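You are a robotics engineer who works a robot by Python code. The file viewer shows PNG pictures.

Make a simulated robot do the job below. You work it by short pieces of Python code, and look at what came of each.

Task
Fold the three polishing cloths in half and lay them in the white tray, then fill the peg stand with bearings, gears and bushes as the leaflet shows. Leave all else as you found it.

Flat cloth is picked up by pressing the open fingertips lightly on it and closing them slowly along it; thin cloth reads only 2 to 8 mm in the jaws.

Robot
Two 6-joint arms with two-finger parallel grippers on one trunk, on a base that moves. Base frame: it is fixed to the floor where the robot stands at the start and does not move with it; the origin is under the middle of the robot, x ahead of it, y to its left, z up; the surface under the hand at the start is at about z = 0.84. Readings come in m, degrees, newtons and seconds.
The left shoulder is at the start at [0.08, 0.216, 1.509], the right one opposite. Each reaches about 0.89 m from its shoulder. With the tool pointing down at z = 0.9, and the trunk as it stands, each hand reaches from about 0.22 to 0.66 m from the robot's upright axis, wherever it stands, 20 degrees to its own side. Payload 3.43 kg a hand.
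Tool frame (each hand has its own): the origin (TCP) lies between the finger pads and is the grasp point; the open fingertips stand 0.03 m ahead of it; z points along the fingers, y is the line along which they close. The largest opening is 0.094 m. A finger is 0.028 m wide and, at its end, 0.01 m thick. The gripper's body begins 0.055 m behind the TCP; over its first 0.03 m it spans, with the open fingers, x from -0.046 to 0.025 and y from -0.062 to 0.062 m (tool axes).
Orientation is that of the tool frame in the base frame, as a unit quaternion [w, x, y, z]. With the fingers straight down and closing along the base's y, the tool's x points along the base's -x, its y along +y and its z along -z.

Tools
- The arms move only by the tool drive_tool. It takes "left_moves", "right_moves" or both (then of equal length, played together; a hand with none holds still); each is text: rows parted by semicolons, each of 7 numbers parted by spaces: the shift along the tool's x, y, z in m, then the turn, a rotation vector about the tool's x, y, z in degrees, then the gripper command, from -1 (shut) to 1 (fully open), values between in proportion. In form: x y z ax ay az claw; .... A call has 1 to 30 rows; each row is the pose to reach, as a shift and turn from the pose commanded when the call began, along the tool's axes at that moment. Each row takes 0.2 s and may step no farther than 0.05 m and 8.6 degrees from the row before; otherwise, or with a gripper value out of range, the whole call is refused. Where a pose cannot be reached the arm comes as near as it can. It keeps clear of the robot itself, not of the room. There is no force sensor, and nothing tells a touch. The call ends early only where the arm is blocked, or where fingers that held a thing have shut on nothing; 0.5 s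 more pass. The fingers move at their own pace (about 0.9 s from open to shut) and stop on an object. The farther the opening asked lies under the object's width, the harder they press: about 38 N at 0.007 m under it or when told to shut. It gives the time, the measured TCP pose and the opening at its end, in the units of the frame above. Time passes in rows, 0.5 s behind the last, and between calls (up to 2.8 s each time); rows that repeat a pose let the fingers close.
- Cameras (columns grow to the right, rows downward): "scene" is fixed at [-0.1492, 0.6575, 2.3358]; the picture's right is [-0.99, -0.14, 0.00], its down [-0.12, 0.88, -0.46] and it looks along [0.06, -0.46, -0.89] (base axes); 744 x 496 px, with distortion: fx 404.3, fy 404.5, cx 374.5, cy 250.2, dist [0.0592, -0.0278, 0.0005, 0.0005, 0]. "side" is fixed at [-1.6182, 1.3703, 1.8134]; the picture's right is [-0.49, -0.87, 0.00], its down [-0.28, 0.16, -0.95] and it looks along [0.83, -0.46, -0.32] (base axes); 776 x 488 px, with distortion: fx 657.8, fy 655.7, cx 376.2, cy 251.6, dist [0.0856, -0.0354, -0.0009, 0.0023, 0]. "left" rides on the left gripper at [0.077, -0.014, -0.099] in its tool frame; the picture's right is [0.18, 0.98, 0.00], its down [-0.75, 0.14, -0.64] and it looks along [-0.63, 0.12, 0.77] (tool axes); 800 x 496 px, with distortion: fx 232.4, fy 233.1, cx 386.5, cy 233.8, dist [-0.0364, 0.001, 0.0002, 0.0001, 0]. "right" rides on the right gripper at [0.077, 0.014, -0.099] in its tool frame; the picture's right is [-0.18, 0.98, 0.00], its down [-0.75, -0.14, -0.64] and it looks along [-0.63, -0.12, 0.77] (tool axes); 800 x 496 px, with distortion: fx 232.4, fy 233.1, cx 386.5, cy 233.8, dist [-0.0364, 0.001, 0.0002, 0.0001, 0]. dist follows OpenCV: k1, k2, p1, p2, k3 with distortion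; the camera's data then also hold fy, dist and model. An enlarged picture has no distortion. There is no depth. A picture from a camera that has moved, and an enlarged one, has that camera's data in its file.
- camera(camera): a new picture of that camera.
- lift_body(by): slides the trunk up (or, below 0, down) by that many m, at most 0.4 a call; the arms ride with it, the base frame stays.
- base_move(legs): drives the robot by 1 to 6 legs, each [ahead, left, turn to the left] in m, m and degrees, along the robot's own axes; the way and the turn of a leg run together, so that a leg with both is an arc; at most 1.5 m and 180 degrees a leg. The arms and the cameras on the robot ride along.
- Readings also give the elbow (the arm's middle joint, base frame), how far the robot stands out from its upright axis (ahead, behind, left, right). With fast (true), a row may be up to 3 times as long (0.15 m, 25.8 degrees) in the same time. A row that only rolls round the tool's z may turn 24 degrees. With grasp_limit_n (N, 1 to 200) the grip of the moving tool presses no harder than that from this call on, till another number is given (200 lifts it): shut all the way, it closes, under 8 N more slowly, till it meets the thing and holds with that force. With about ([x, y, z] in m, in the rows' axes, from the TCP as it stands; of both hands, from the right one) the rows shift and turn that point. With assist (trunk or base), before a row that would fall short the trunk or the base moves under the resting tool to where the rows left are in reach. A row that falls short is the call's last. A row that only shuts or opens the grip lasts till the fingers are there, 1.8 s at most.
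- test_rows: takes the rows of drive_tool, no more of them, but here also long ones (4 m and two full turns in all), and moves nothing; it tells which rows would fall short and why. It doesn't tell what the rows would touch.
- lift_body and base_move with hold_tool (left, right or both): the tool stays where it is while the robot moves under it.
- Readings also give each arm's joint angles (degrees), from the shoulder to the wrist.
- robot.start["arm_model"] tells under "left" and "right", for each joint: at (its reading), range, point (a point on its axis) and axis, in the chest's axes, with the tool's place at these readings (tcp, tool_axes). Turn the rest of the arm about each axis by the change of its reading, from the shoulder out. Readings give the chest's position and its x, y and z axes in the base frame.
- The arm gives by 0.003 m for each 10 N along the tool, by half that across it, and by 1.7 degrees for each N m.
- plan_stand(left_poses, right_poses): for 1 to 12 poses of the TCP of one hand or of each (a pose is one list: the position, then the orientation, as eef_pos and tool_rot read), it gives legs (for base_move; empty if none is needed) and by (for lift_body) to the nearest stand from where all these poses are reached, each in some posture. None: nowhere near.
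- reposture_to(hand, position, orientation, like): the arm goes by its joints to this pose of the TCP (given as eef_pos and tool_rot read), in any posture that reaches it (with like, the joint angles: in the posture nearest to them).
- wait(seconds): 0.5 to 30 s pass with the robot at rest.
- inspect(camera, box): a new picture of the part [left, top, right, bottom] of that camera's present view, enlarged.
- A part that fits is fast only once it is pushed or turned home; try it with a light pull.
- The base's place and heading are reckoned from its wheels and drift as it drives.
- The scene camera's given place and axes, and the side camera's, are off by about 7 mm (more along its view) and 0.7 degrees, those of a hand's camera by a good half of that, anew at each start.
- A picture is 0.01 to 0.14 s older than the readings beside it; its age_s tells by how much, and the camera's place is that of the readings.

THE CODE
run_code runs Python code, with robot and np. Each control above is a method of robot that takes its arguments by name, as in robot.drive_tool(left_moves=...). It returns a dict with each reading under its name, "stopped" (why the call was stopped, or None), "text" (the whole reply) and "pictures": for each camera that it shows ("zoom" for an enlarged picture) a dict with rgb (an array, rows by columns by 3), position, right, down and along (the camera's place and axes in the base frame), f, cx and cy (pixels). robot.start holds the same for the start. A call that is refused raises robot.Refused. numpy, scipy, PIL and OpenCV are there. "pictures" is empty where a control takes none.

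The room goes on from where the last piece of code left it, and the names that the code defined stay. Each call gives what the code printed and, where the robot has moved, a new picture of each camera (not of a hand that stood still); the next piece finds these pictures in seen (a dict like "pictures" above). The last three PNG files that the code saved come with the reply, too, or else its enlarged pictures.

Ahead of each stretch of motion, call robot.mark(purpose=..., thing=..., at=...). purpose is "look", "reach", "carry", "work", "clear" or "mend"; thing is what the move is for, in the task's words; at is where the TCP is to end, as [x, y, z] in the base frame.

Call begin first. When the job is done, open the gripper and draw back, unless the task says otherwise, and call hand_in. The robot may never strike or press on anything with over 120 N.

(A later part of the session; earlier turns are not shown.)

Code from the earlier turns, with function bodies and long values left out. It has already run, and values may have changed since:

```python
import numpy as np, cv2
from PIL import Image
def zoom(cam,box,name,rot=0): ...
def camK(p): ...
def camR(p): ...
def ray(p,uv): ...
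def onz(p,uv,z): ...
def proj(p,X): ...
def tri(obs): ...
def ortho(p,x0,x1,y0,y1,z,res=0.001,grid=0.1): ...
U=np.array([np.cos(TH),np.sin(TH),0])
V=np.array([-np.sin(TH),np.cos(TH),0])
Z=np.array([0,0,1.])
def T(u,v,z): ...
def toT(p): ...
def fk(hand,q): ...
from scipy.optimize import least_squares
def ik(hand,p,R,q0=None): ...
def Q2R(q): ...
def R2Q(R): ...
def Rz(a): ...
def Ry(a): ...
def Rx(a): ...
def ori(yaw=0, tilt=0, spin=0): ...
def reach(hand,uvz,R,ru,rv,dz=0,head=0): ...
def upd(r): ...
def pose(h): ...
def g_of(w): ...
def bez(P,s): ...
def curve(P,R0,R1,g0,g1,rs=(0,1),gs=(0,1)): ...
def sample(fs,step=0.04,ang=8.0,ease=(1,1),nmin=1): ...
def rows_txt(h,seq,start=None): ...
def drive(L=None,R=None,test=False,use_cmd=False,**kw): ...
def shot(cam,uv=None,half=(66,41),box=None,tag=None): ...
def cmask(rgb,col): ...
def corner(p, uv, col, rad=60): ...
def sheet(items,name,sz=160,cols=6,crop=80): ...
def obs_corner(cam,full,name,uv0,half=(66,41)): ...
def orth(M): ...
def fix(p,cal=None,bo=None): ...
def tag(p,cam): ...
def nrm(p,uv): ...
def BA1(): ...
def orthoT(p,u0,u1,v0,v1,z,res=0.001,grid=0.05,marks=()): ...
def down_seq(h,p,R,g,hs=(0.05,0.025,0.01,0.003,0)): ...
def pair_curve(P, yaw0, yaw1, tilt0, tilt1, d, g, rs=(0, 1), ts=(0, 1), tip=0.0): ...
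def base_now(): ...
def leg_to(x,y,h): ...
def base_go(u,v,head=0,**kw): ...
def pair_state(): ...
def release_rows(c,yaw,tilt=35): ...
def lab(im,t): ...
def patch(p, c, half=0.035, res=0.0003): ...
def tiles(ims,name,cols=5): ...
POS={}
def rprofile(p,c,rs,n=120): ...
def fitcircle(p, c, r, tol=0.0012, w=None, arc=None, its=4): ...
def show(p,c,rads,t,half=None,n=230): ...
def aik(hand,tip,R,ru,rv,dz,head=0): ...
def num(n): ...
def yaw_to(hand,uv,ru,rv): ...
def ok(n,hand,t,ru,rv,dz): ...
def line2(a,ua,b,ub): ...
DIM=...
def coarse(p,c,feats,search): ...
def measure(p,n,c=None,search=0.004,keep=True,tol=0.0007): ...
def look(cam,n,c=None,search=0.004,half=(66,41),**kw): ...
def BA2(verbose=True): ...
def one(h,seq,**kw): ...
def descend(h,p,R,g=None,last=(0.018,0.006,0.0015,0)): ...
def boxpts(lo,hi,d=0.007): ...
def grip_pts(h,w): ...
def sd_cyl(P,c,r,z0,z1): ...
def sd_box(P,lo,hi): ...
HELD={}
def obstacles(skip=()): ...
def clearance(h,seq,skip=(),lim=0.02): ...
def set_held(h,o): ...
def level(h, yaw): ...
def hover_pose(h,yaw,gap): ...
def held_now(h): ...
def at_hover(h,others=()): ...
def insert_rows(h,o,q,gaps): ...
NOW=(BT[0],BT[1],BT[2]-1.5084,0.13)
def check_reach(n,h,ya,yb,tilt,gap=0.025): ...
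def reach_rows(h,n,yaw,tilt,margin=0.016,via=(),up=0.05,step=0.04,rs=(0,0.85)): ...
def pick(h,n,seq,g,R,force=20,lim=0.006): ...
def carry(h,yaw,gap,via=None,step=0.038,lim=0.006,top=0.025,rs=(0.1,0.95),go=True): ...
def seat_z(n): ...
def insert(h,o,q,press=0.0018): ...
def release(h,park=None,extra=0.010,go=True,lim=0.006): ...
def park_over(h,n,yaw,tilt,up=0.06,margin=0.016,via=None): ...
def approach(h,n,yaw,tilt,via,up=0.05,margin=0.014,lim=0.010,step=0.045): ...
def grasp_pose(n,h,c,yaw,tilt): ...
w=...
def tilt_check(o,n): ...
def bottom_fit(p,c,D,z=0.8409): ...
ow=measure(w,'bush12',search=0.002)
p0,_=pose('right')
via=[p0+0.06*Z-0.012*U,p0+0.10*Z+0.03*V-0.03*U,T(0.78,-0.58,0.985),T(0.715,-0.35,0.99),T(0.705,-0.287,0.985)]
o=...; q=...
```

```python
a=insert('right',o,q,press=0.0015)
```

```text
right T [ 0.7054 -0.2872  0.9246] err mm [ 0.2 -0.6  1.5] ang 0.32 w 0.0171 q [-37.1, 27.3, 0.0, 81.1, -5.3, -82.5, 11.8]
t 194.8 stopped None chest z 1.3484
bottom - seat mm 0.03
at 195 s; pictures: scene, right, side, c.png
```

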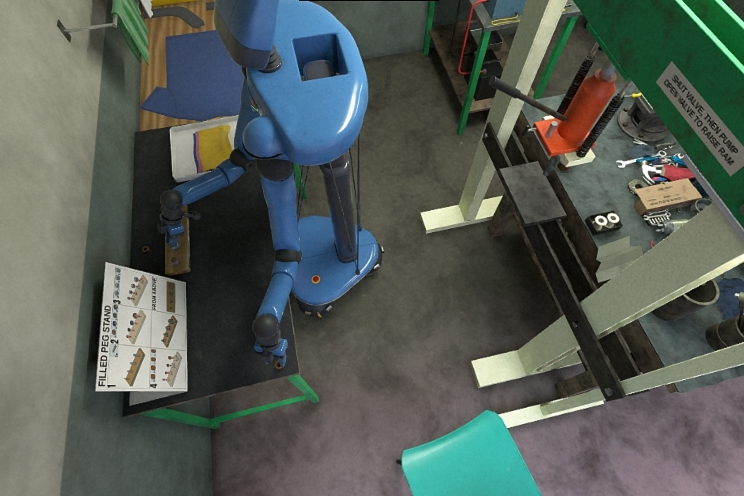

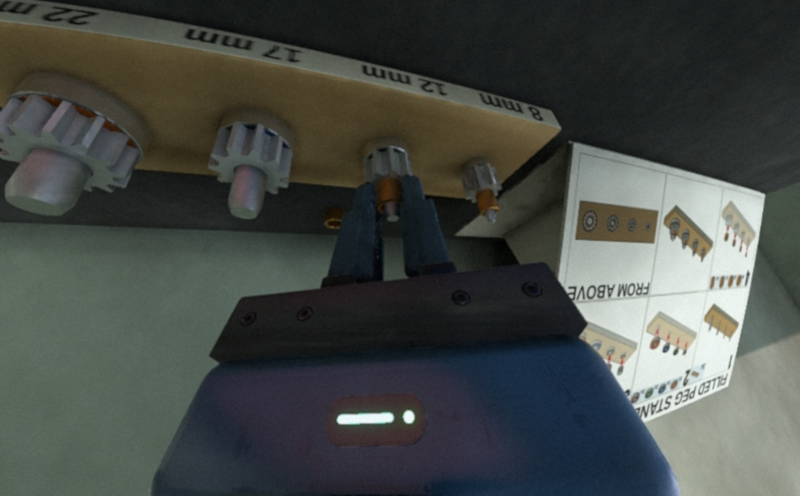

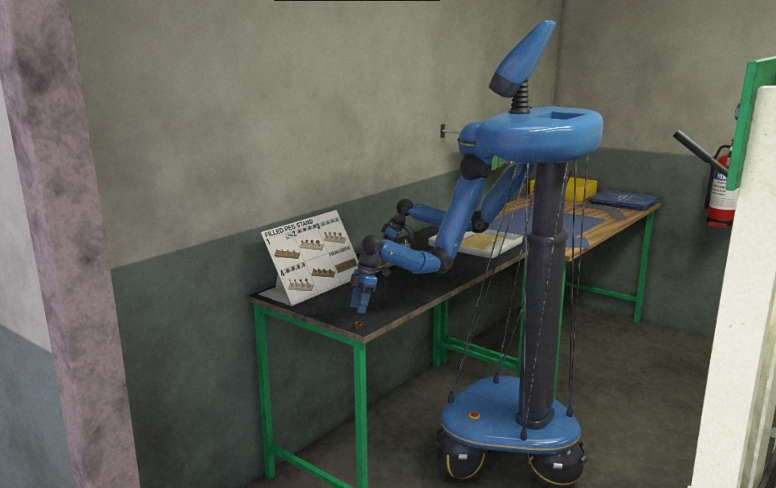

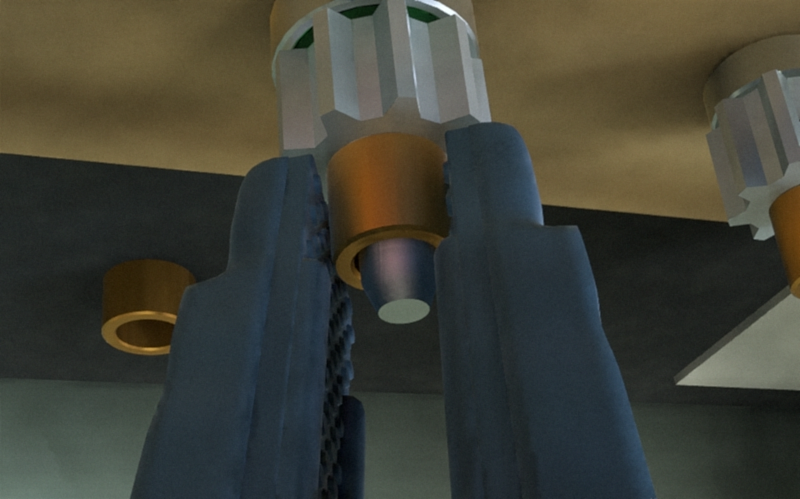

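```python
print(reach('right',(0.69,-0.76,1.05),ori(-12,32),*NOW))
pk=(T(0.69,-0.76,1.05),ori(-12,32),1.0,[T(0.70,-0.45,1.02)])
if release('right',pk,lim=0.010):
    DIM['bush22']=(0.030,0.0156)
    g,R=grasp_pose('bush22','left',POS['bush22'],65,15)
    o=pick('left','bush22',descend('left',g,R),g,R,force=18,lim=0.010)
    Image.fromarray(tilt_check(o,'bush22')).save('b.png')
```

```text
(array([  16.,   17.,    0.,  121.,    2., -106.,   -2.]), np.float64(0.0), array([ 0.352, -0.673,  1.013]))
right clearance mm: {}
every row is in reach
17 rows
right T [ 0.6909 -0.7612  1.0492] err mm [ 0.9 -1.2 -0.8] ang 0.53 w 0.0927 q [15.9, 17.3, 0.0, 120.5, 2.5, -106.1, -2.5]
t 199.4 stopped None chest z 1.3483
left clearance mm: {}
every row is in reach
left T [0.3678 0.2796 0.8741] err mm [ 0.2  0.3 -0.2] ang 0.17 w 0.0283 q [73.2, 17.1, 0.0, 90.3, 2.2, -92.7, -7.9]
t 202.5 stopped None chest z 1.3483
bush22 left c [0.3693 0.2832 0.8558] d [-0.2 -0. ] r [10.85] q [0.97]
in hand [ 0.9  0.2 18.7]
at 203 s; pictures: scene, right, left, side, a.png, b.png
```

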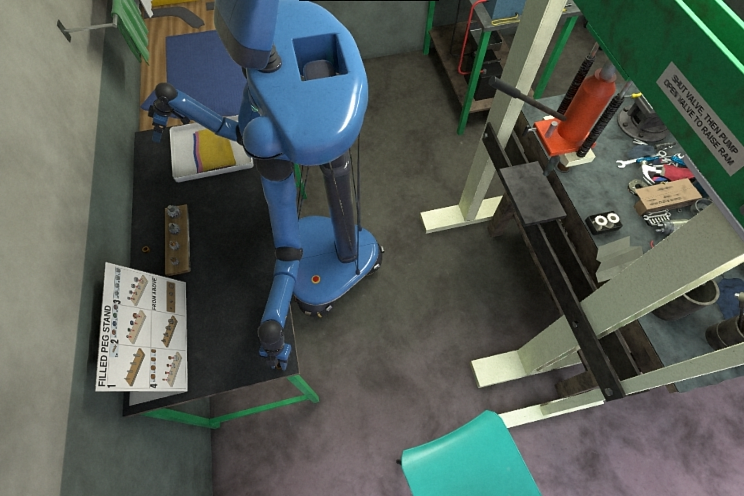

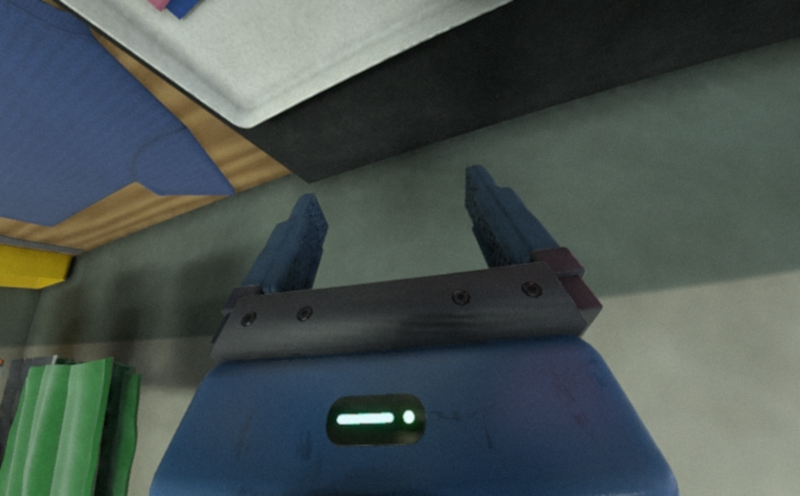

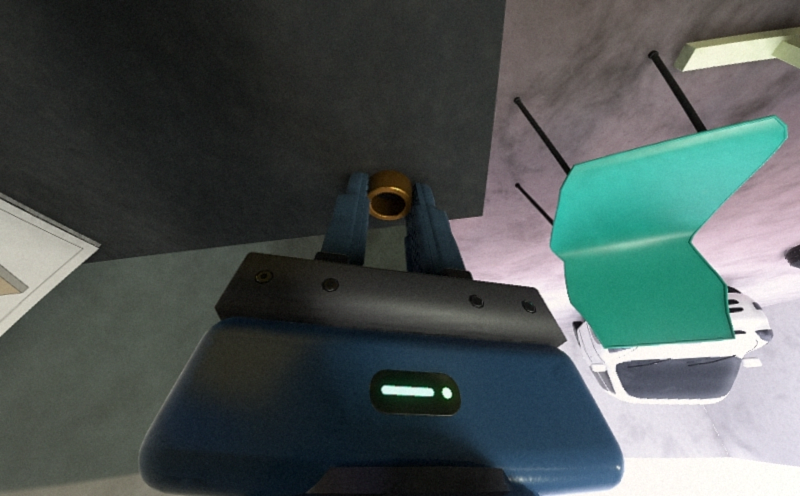

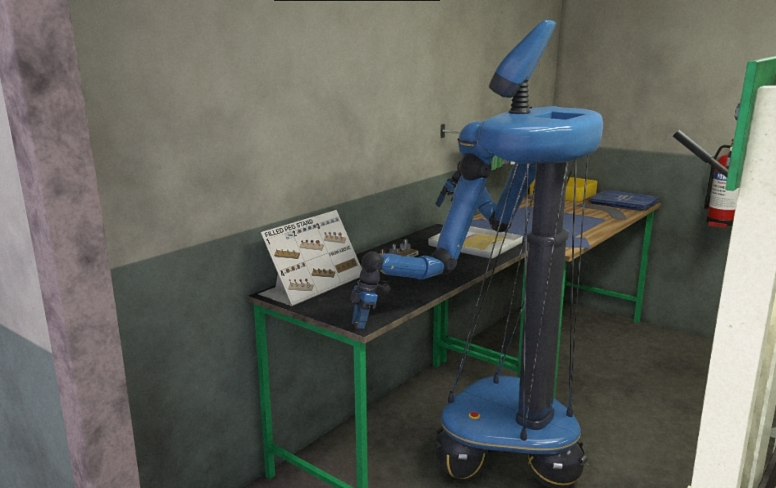

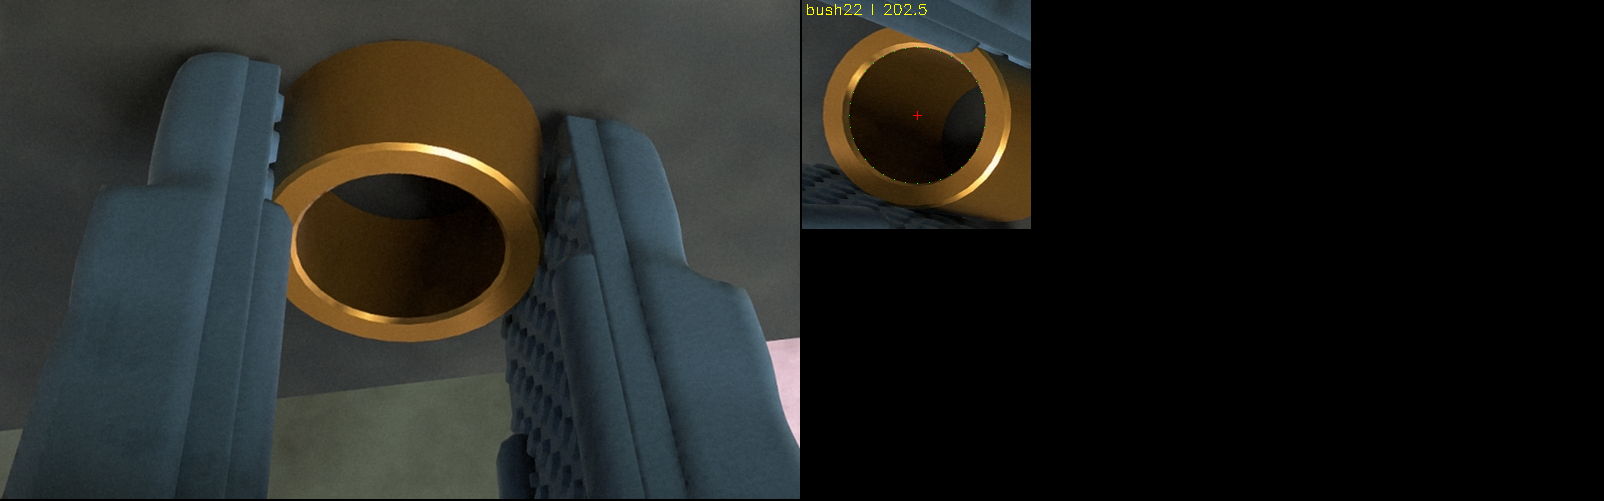

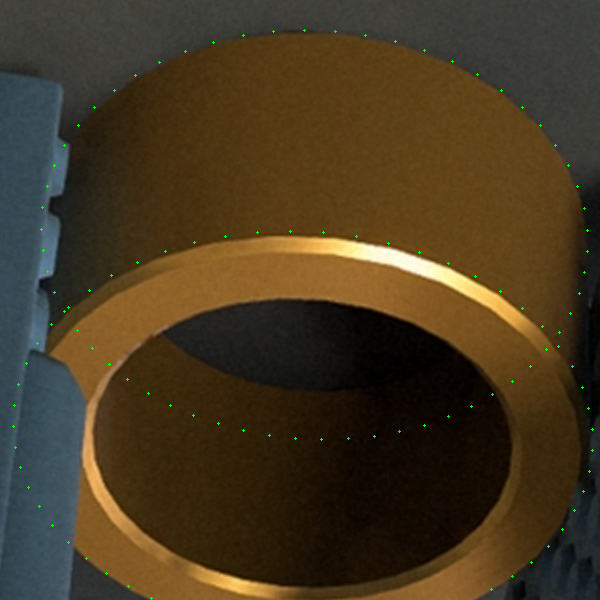

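```python
p0,_=pose('left')
via=[p0+0.07*Z,T(0.52,0.27,0.935),T(0.69,0.12,0.95),T(0.70,-0.15,0.985),T(0.712,-0.38,0.995)]
if carry('left',-22,0.030,via=via,step=0.046,rs=(0.03,0.97),lim=0.012): o,q,oo=at_hover('left',('p17',))
```

```text
21 rows
left clearance mm: {}
every row is in reach
left T [ 0.7074 -0.449   0.9784] err mm [-1.2 -1.9 -3.5] ang 0.52 w 0.0283 q [-26.8, 28.7, 0.0, 91.8, -1.0, -106.0, 4.3]
t 207.2 stopped None chest z 1.3483
bush22 left c [ 0.7116 -0.4504  0.96  ] d [ 342.1 -733.7] r [11.33] q [0.82]
   slip mm [ 0.54 -0.17  0.  ] dr 0.473
p22 left c [ 0.7123 -0.4486  0.918 ] d [-0.  -0.2] r [8.45] q [0.72]
   peg - part mm [0.74 1.83]
p17 left c [ 0.7127 -0.3639  0.916 ] d [-0.1 -0.5] r [5.98] q [1.]
at 207 s; pictures: scene, left, side, a.png, b.png
```

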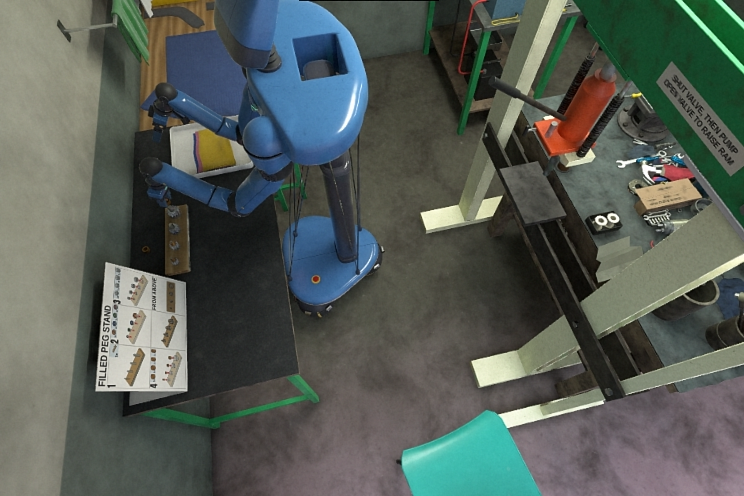

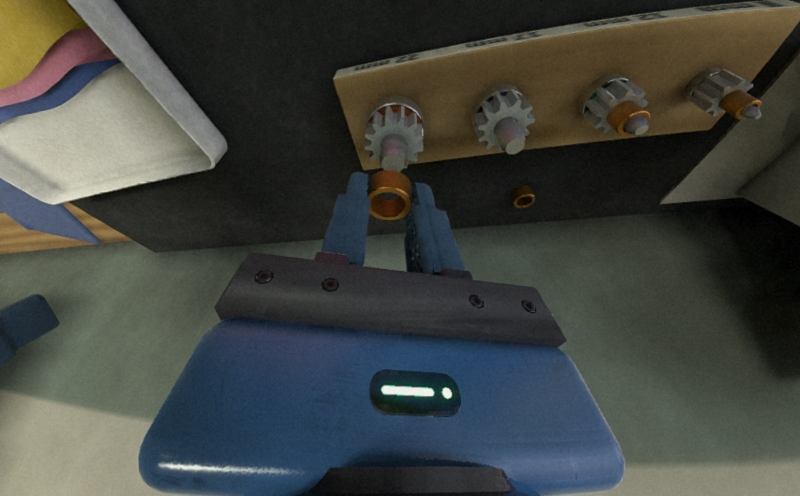

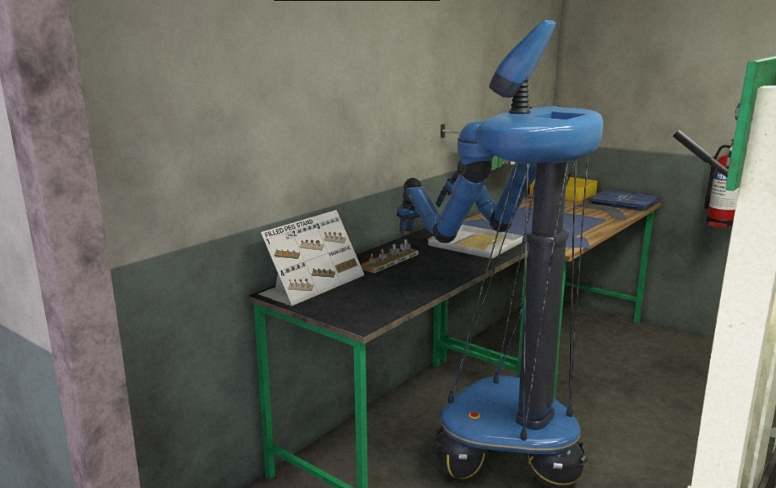

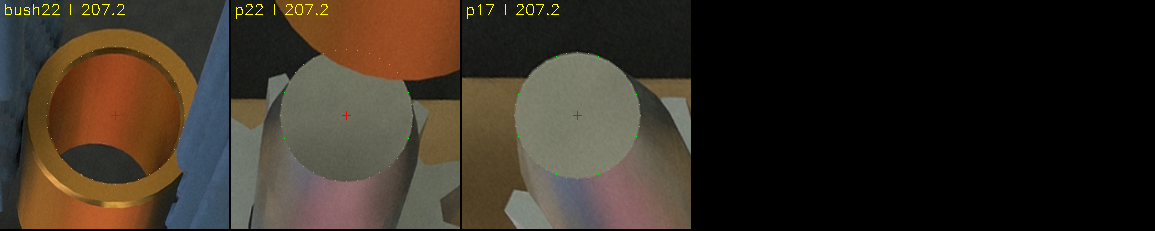

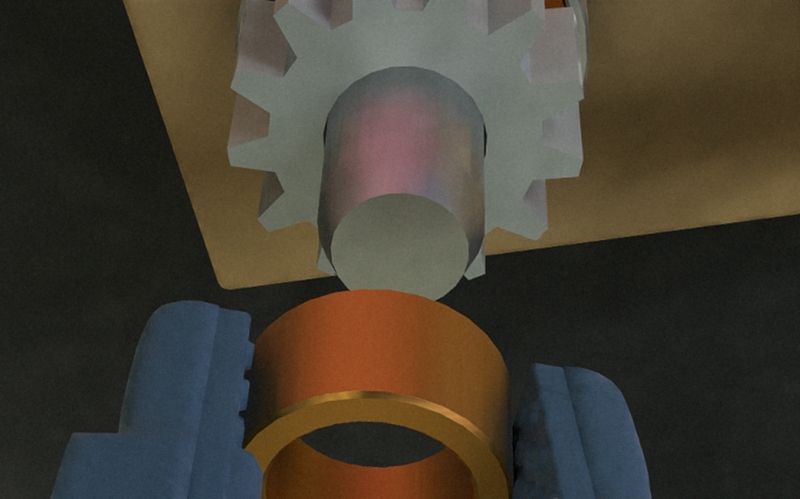

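```python
o=dict(o); o['c']=held_now('left'); print((q['c']-o['c'])[:2]*1000)
a=insert('left',o,q,press=0.0015)
DIM['bush17']=(0.024,0.0156)
check_reach('bush17','left',-6,-14,14,0.026)
```

```text
[1.28002345 1.66194354]
left T [ 0.7087 -0.4471  0.928 ] err mm [0.1 0.2 1.4] ang 0.29 w 0.0283 q [-26.6, 25.5, 0.0, 87.2, -1.0, -97.6, 4.2]
t 208.9 stopped None chest z 1.3483
bottom - seat mm -0.13
  pick [-10.  39.   0.  54.  -1. -79.   4.] 0.0 [ 0.469 -0.249  1.092]
  pick+ [-10.  40.   0.  65.  -1. -91.   4.] 0.0 [ 0.472 -0.25   1.095]
  hover [ -18.   24.    0.   99.   -1. -109.    4.] 0.0 [ 0.388 -0.261  1.034]
  seat [ -18.   21.    0.   94.   -1. -101.    4.] 0.0 [ 0.372 -0.256  1.025]
at 209 s; pictures: scene, left, side, c.png
```

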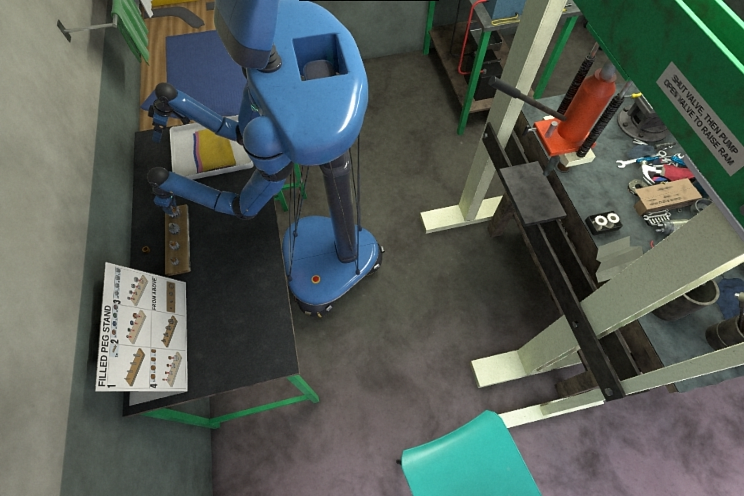

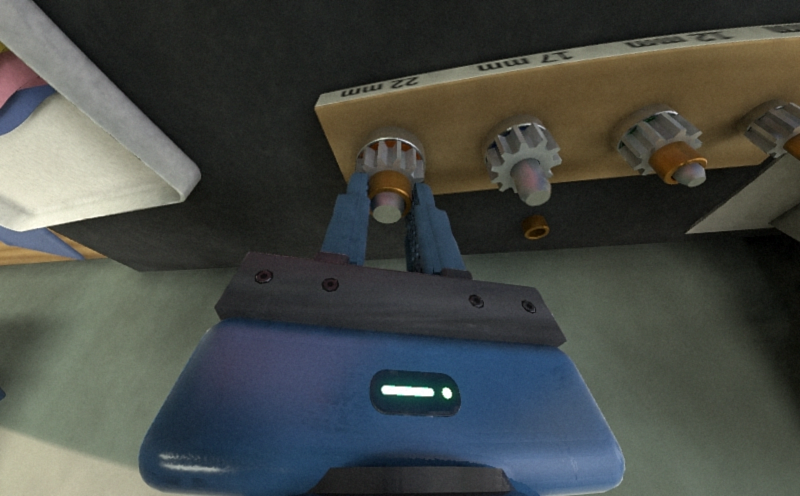

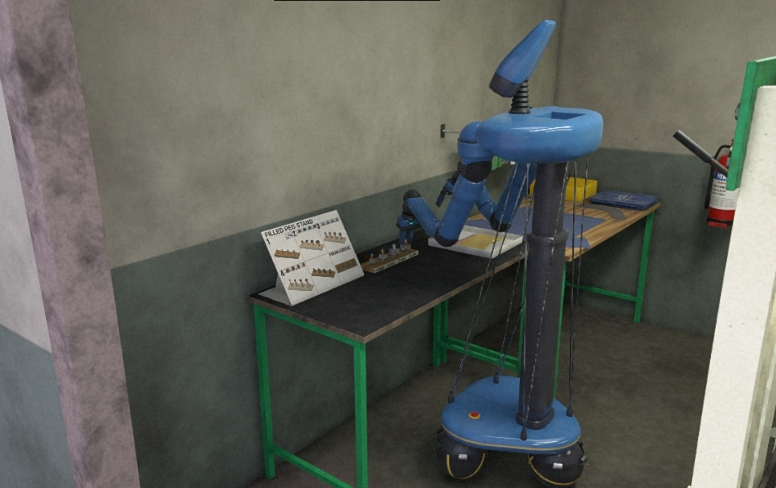

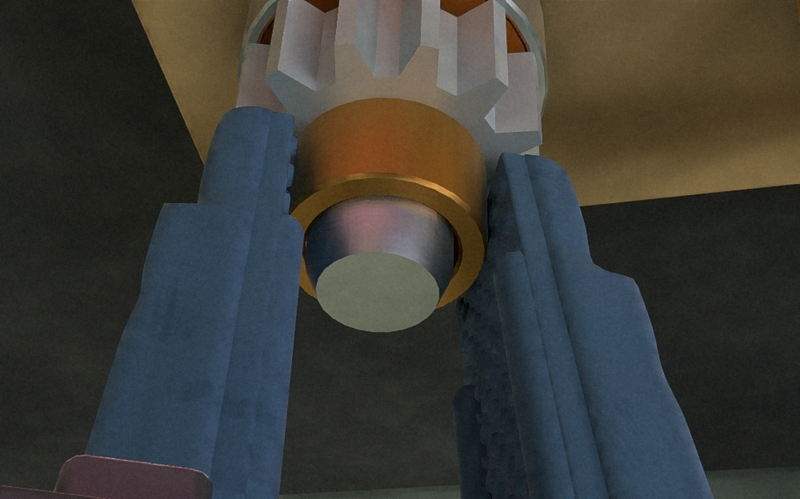

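```python
if release('left'):
    p0,_=pose('left')
    seq,g,R=reach_rows('left','bush17',-6,14,via=[p0+0.05*U+0.03*V+0.014*Z],step=0.035,rs=(0,0.7))
    o=pick('left','bush17',seq,g,R,force=16,lim=0.010)
    if o is not None: Image.fromarray(tilt_check(o,'bush17')).save('b.png')
```

```text
left clearance mm: {}
every row is in reach
4 rows
left T [ 0.7085 -0.4469  0.9649] err mm [-0.1  0.4 -0.1] ang 0.29 w 0.0406 q [-26.6, 27.4, 0.0, 91.2, -1.0, -103.3, 4.1]
t 210.7 stopped None chest z 1.3483
left clearance mm: {'fing-p22': (np.float64(15.9), 0)}
every row is in reach
left T [ 0.8335 -0.3094  0.8756] err mm [ 0.5 -0.3  1.3] ang 0.42 w 0.0231 q [-10.2, 39.4, 0.0, 54.2, -1.4, -79.5, 4.2]
t 214.3 stopped None chest z 1.3483
bush17 left c [ 0.8364 -0.3094  0.8557] d [-0.5  0.2] r [8.4] q [0.85]
in hand [ 2.   0.2 20. ]
at 214 s; pictures: scene, left, side, a.png, b.png
```

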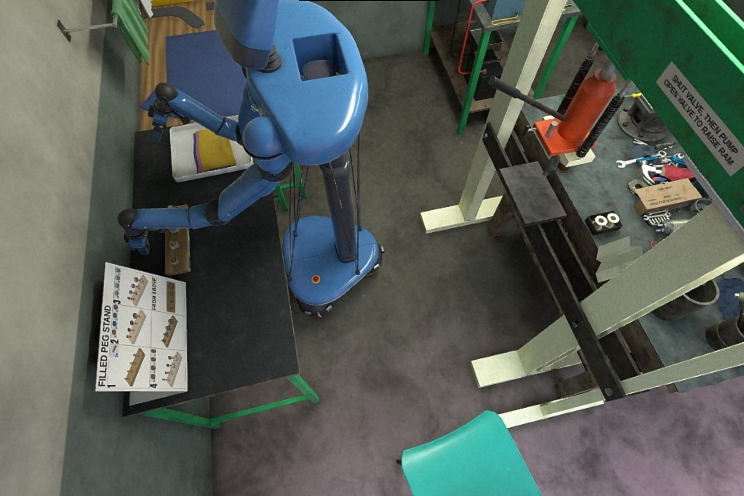

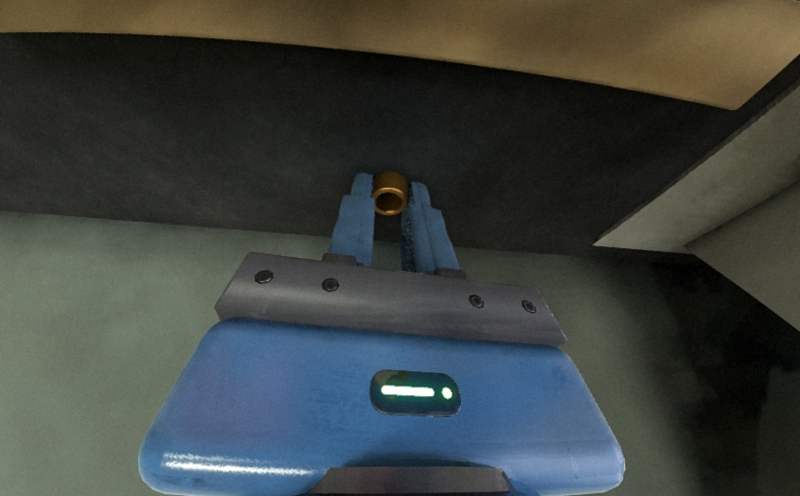

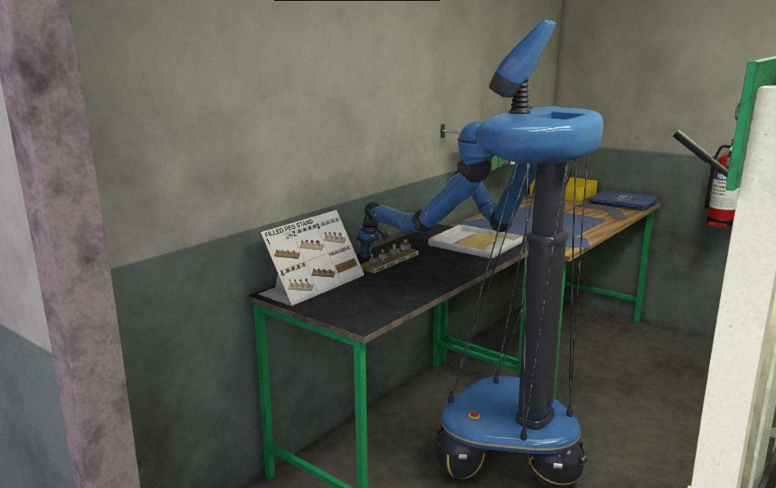

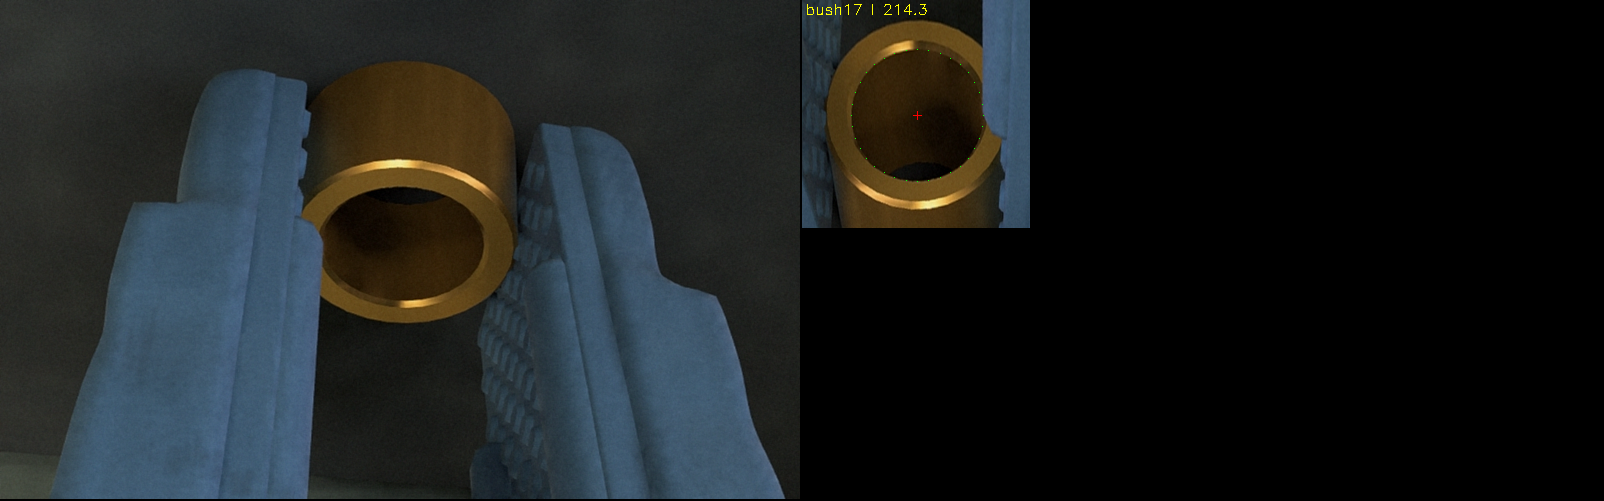

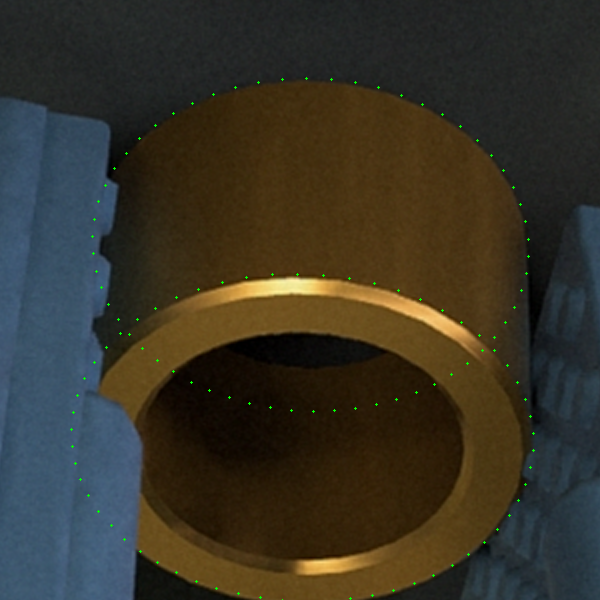

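```python
if carry('left',-14,0.026,step=0.032,top=0.014,lim=0.010): o,q,oo=at_hover('left')
```

```text
9 rows
left clearance mm: {}
every row is in reach
left T [ 0.7096 -0.3616  0.9771] err mm [-0.4  1.4 -0.4] ang 0.29 w 0.0227 q [-18.2, 24.4, 0.0, 98.8, -1.3, -109.2, 3.2]
t 216.6 stopped None chest z 1.3483
bush17 left c [ 0.713  -0.3621  0.9572] d [-123.9  -52.5] r [8.92] q [0.82]
   slip mm [ 0.59 -0.06  0.  ] dr 0.524
p17 left c [ 0.713  -0.3638  0.916 ] d [ 0.2 -0.4] r [5.98] q [0.91]
   peg - part mm [ 0.01 -1.72]
at 217 s; pictures: scene, left, side, a.png, b.png
```

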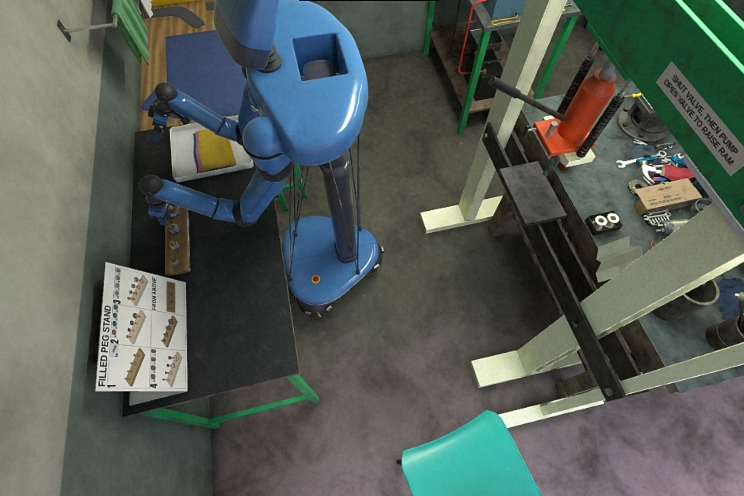

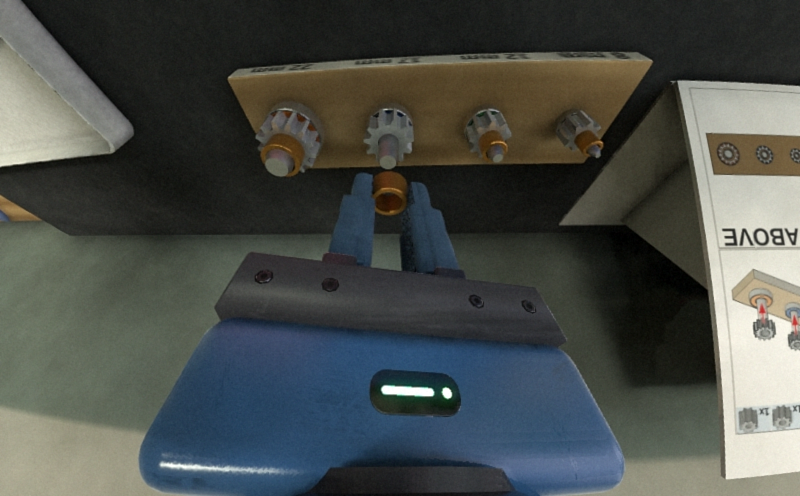

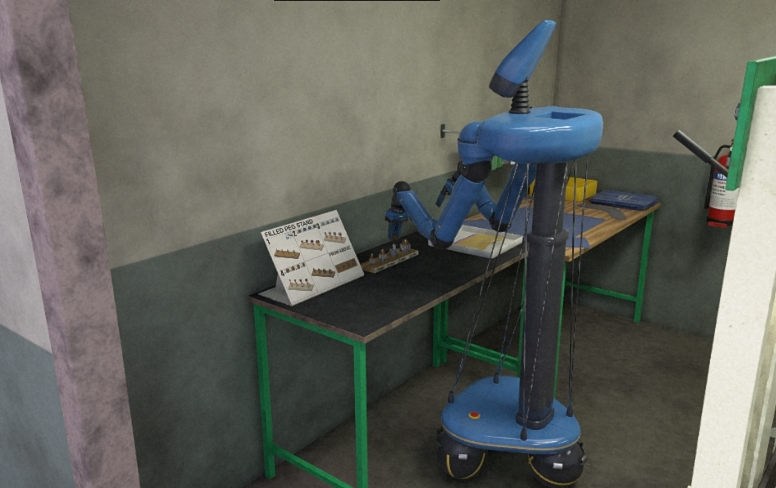

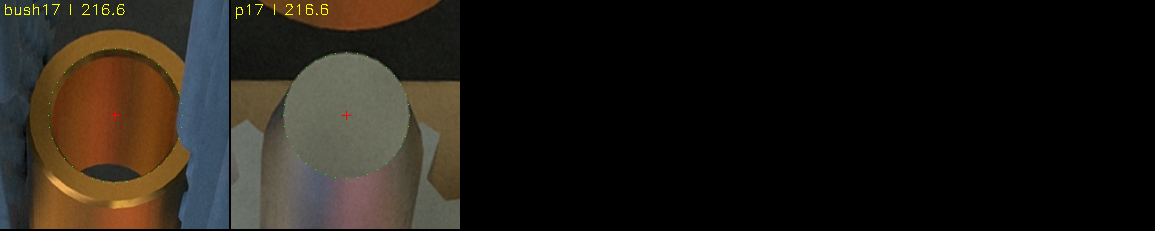

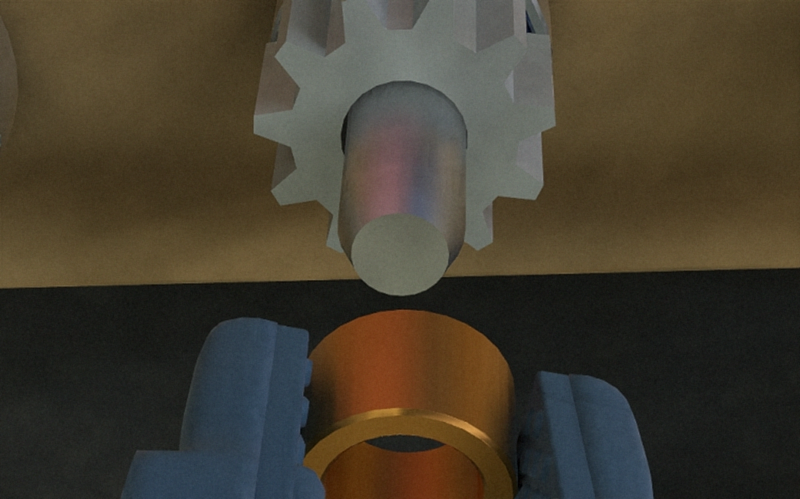

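```python
o=dict(o); o['c']=held_now('left'); print((q['c']-o['c'])[:2]*1000)
a=insert('left',o,q,press=0.0015)
print(reach('left',(0.66,-0.30,1.05),ori(-10,38),*NOW))
```

```text
[ 0.59822933 -1.7718787 ]
left T [ 0.7102 -0.3638  0.9276] err mm [ 0.1 -0.4  1.4] ang 0.20 w 0.0227 q [-18.4, 21.6, 0.0, 93.5, -1.3, -101.2, 3.6]
t 218.4 stopped None chest z 1.3484
bottom - seat mm -0.12
(array([ -13.,    9.,    0.,  130.,   -2., -101.,    2.]), np.float64(0.0), array([ 0.305, -0.225,  0.996]))
at 218 s; pictures: scene, left, side, c.png
```

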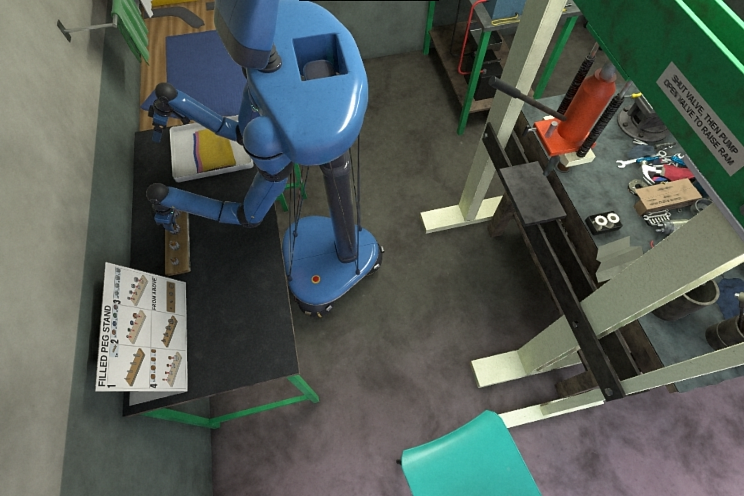

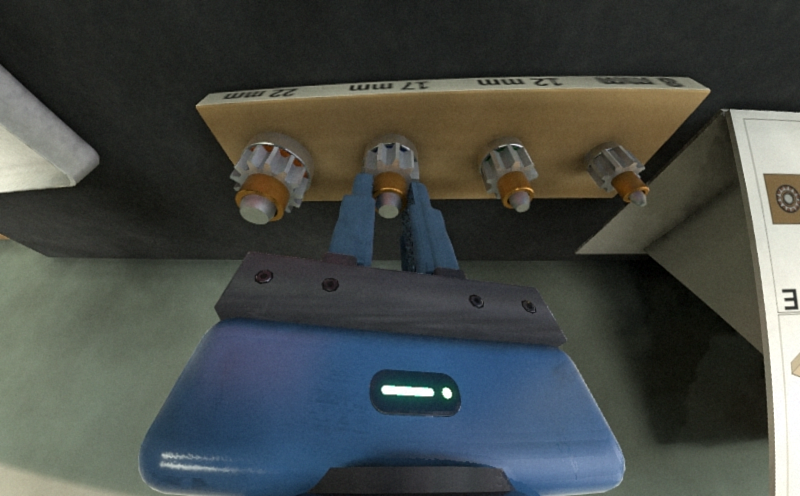

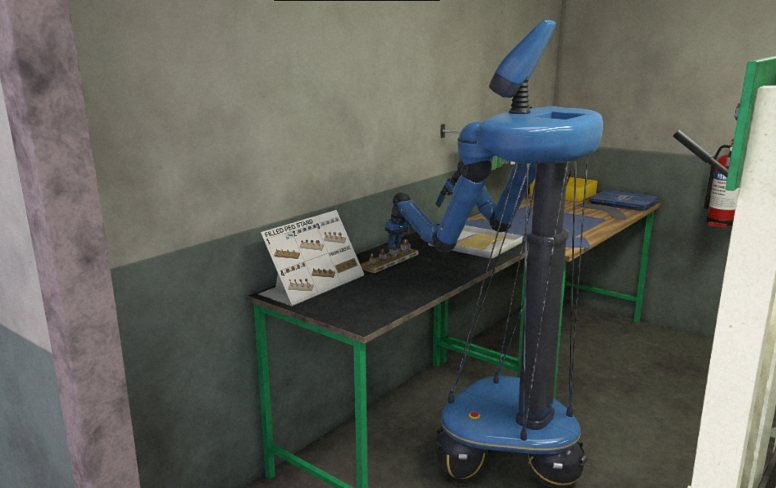

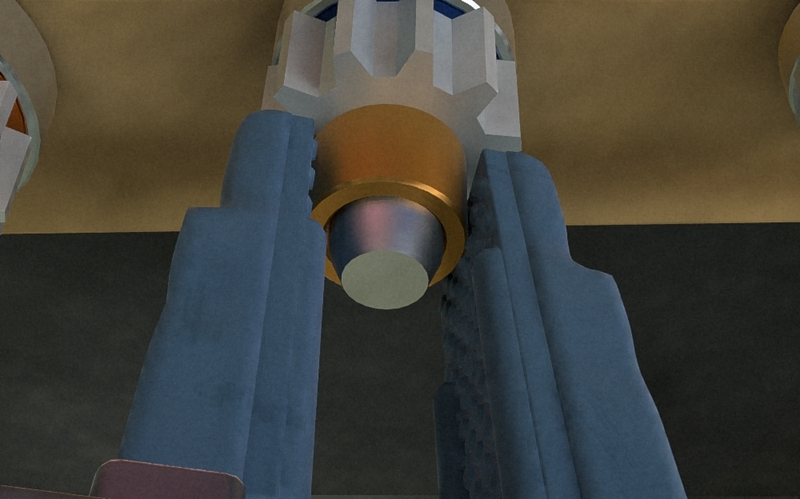

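```python
pk=(T(0.63,-0.29,1.06),ori(-10,42),1.0,[T(0.68,-0.33,1.02)])
if release('left',pk,lim=0.010):
    a=shot('left',box=[190,0,600,200]); b=shot('side',box=[345,215,474,296]); c=shot('scene',box=[150,100,274,182])
    Image.fromarray(a['rgb']).save('a.png'); Image.fromarray(b['rgb']).save('b.png'); Image.fromarray(c['rgb']).save('c.png')
```

```text
left clearance mm: {}
every row is in reach
10 rows
left T [ 0.6304 -0.2903  1.06  ] err mm [ 0.4 -0.3  0. ] ang 0.18 w 0.0941 q [-12.5, 3.5, 0.0, 137.6, -1.5, -99.2, 1.6]
t 221.5 stopped None chest z 1.3483
at 221 s; pictures: scene, left, side, a.png, b.png, c.png
```

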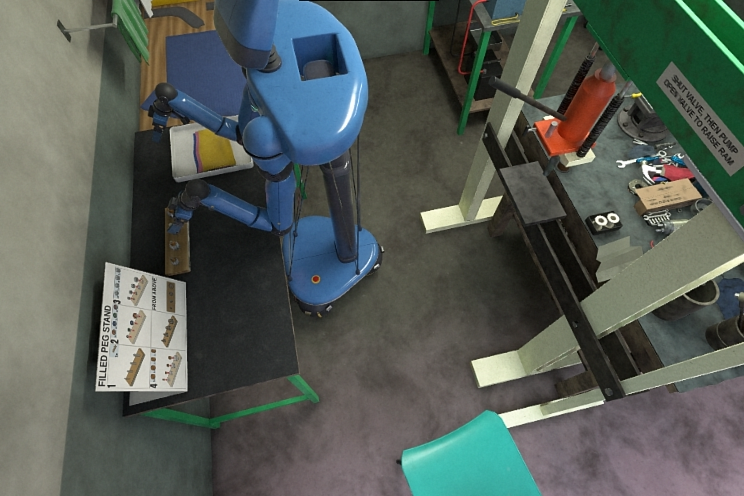

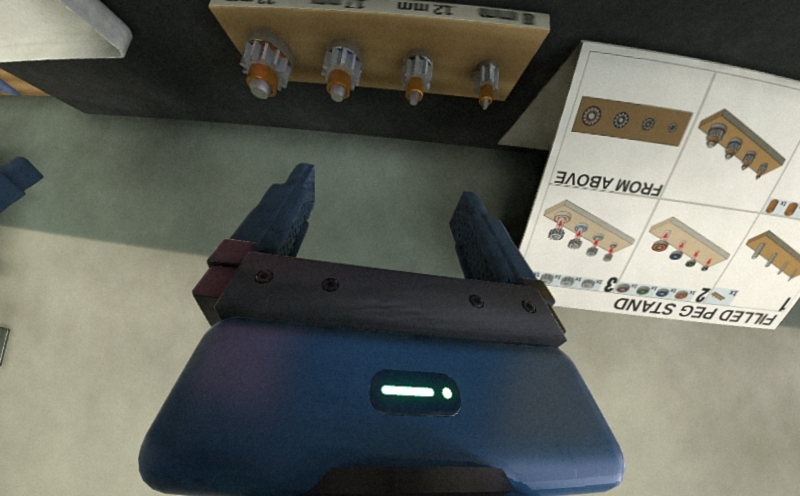

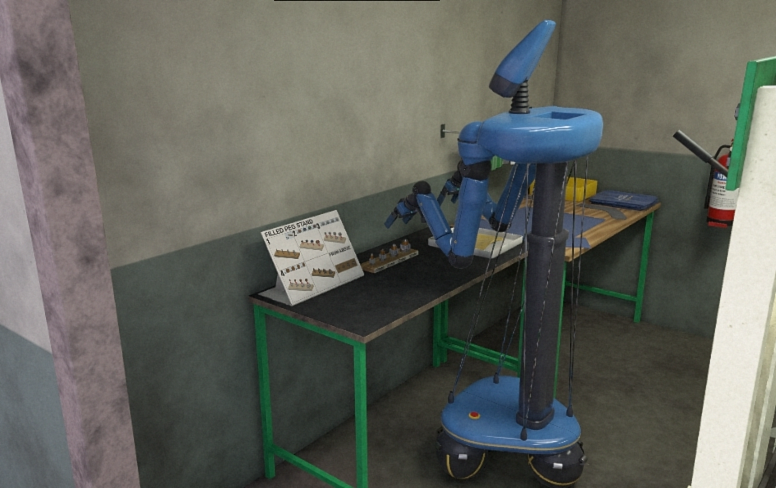

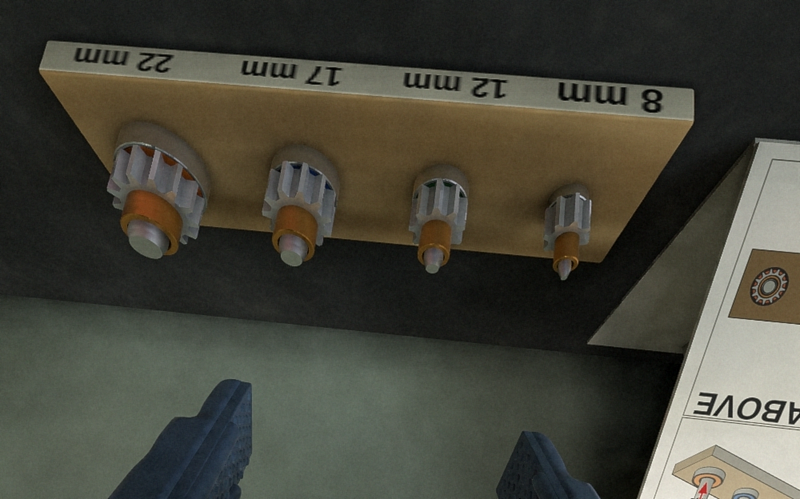

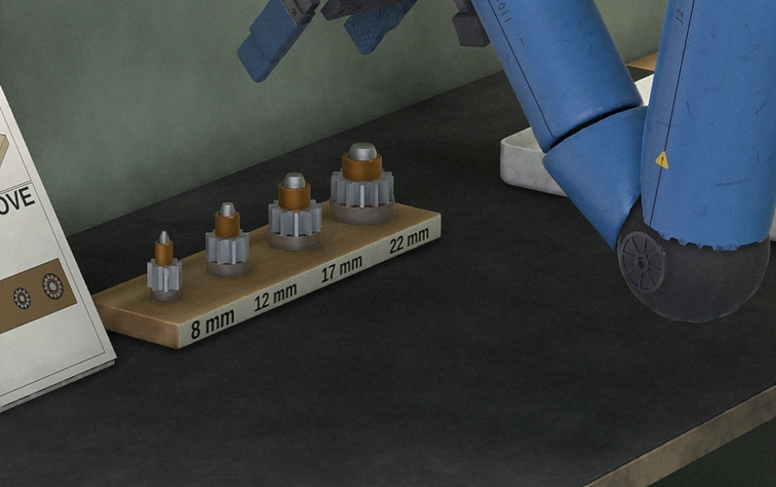

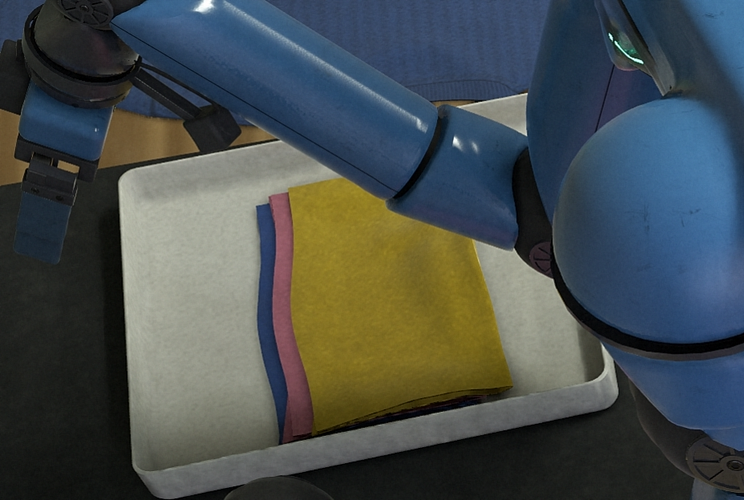

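Request:
hand_in()

```text
Handed in.
```

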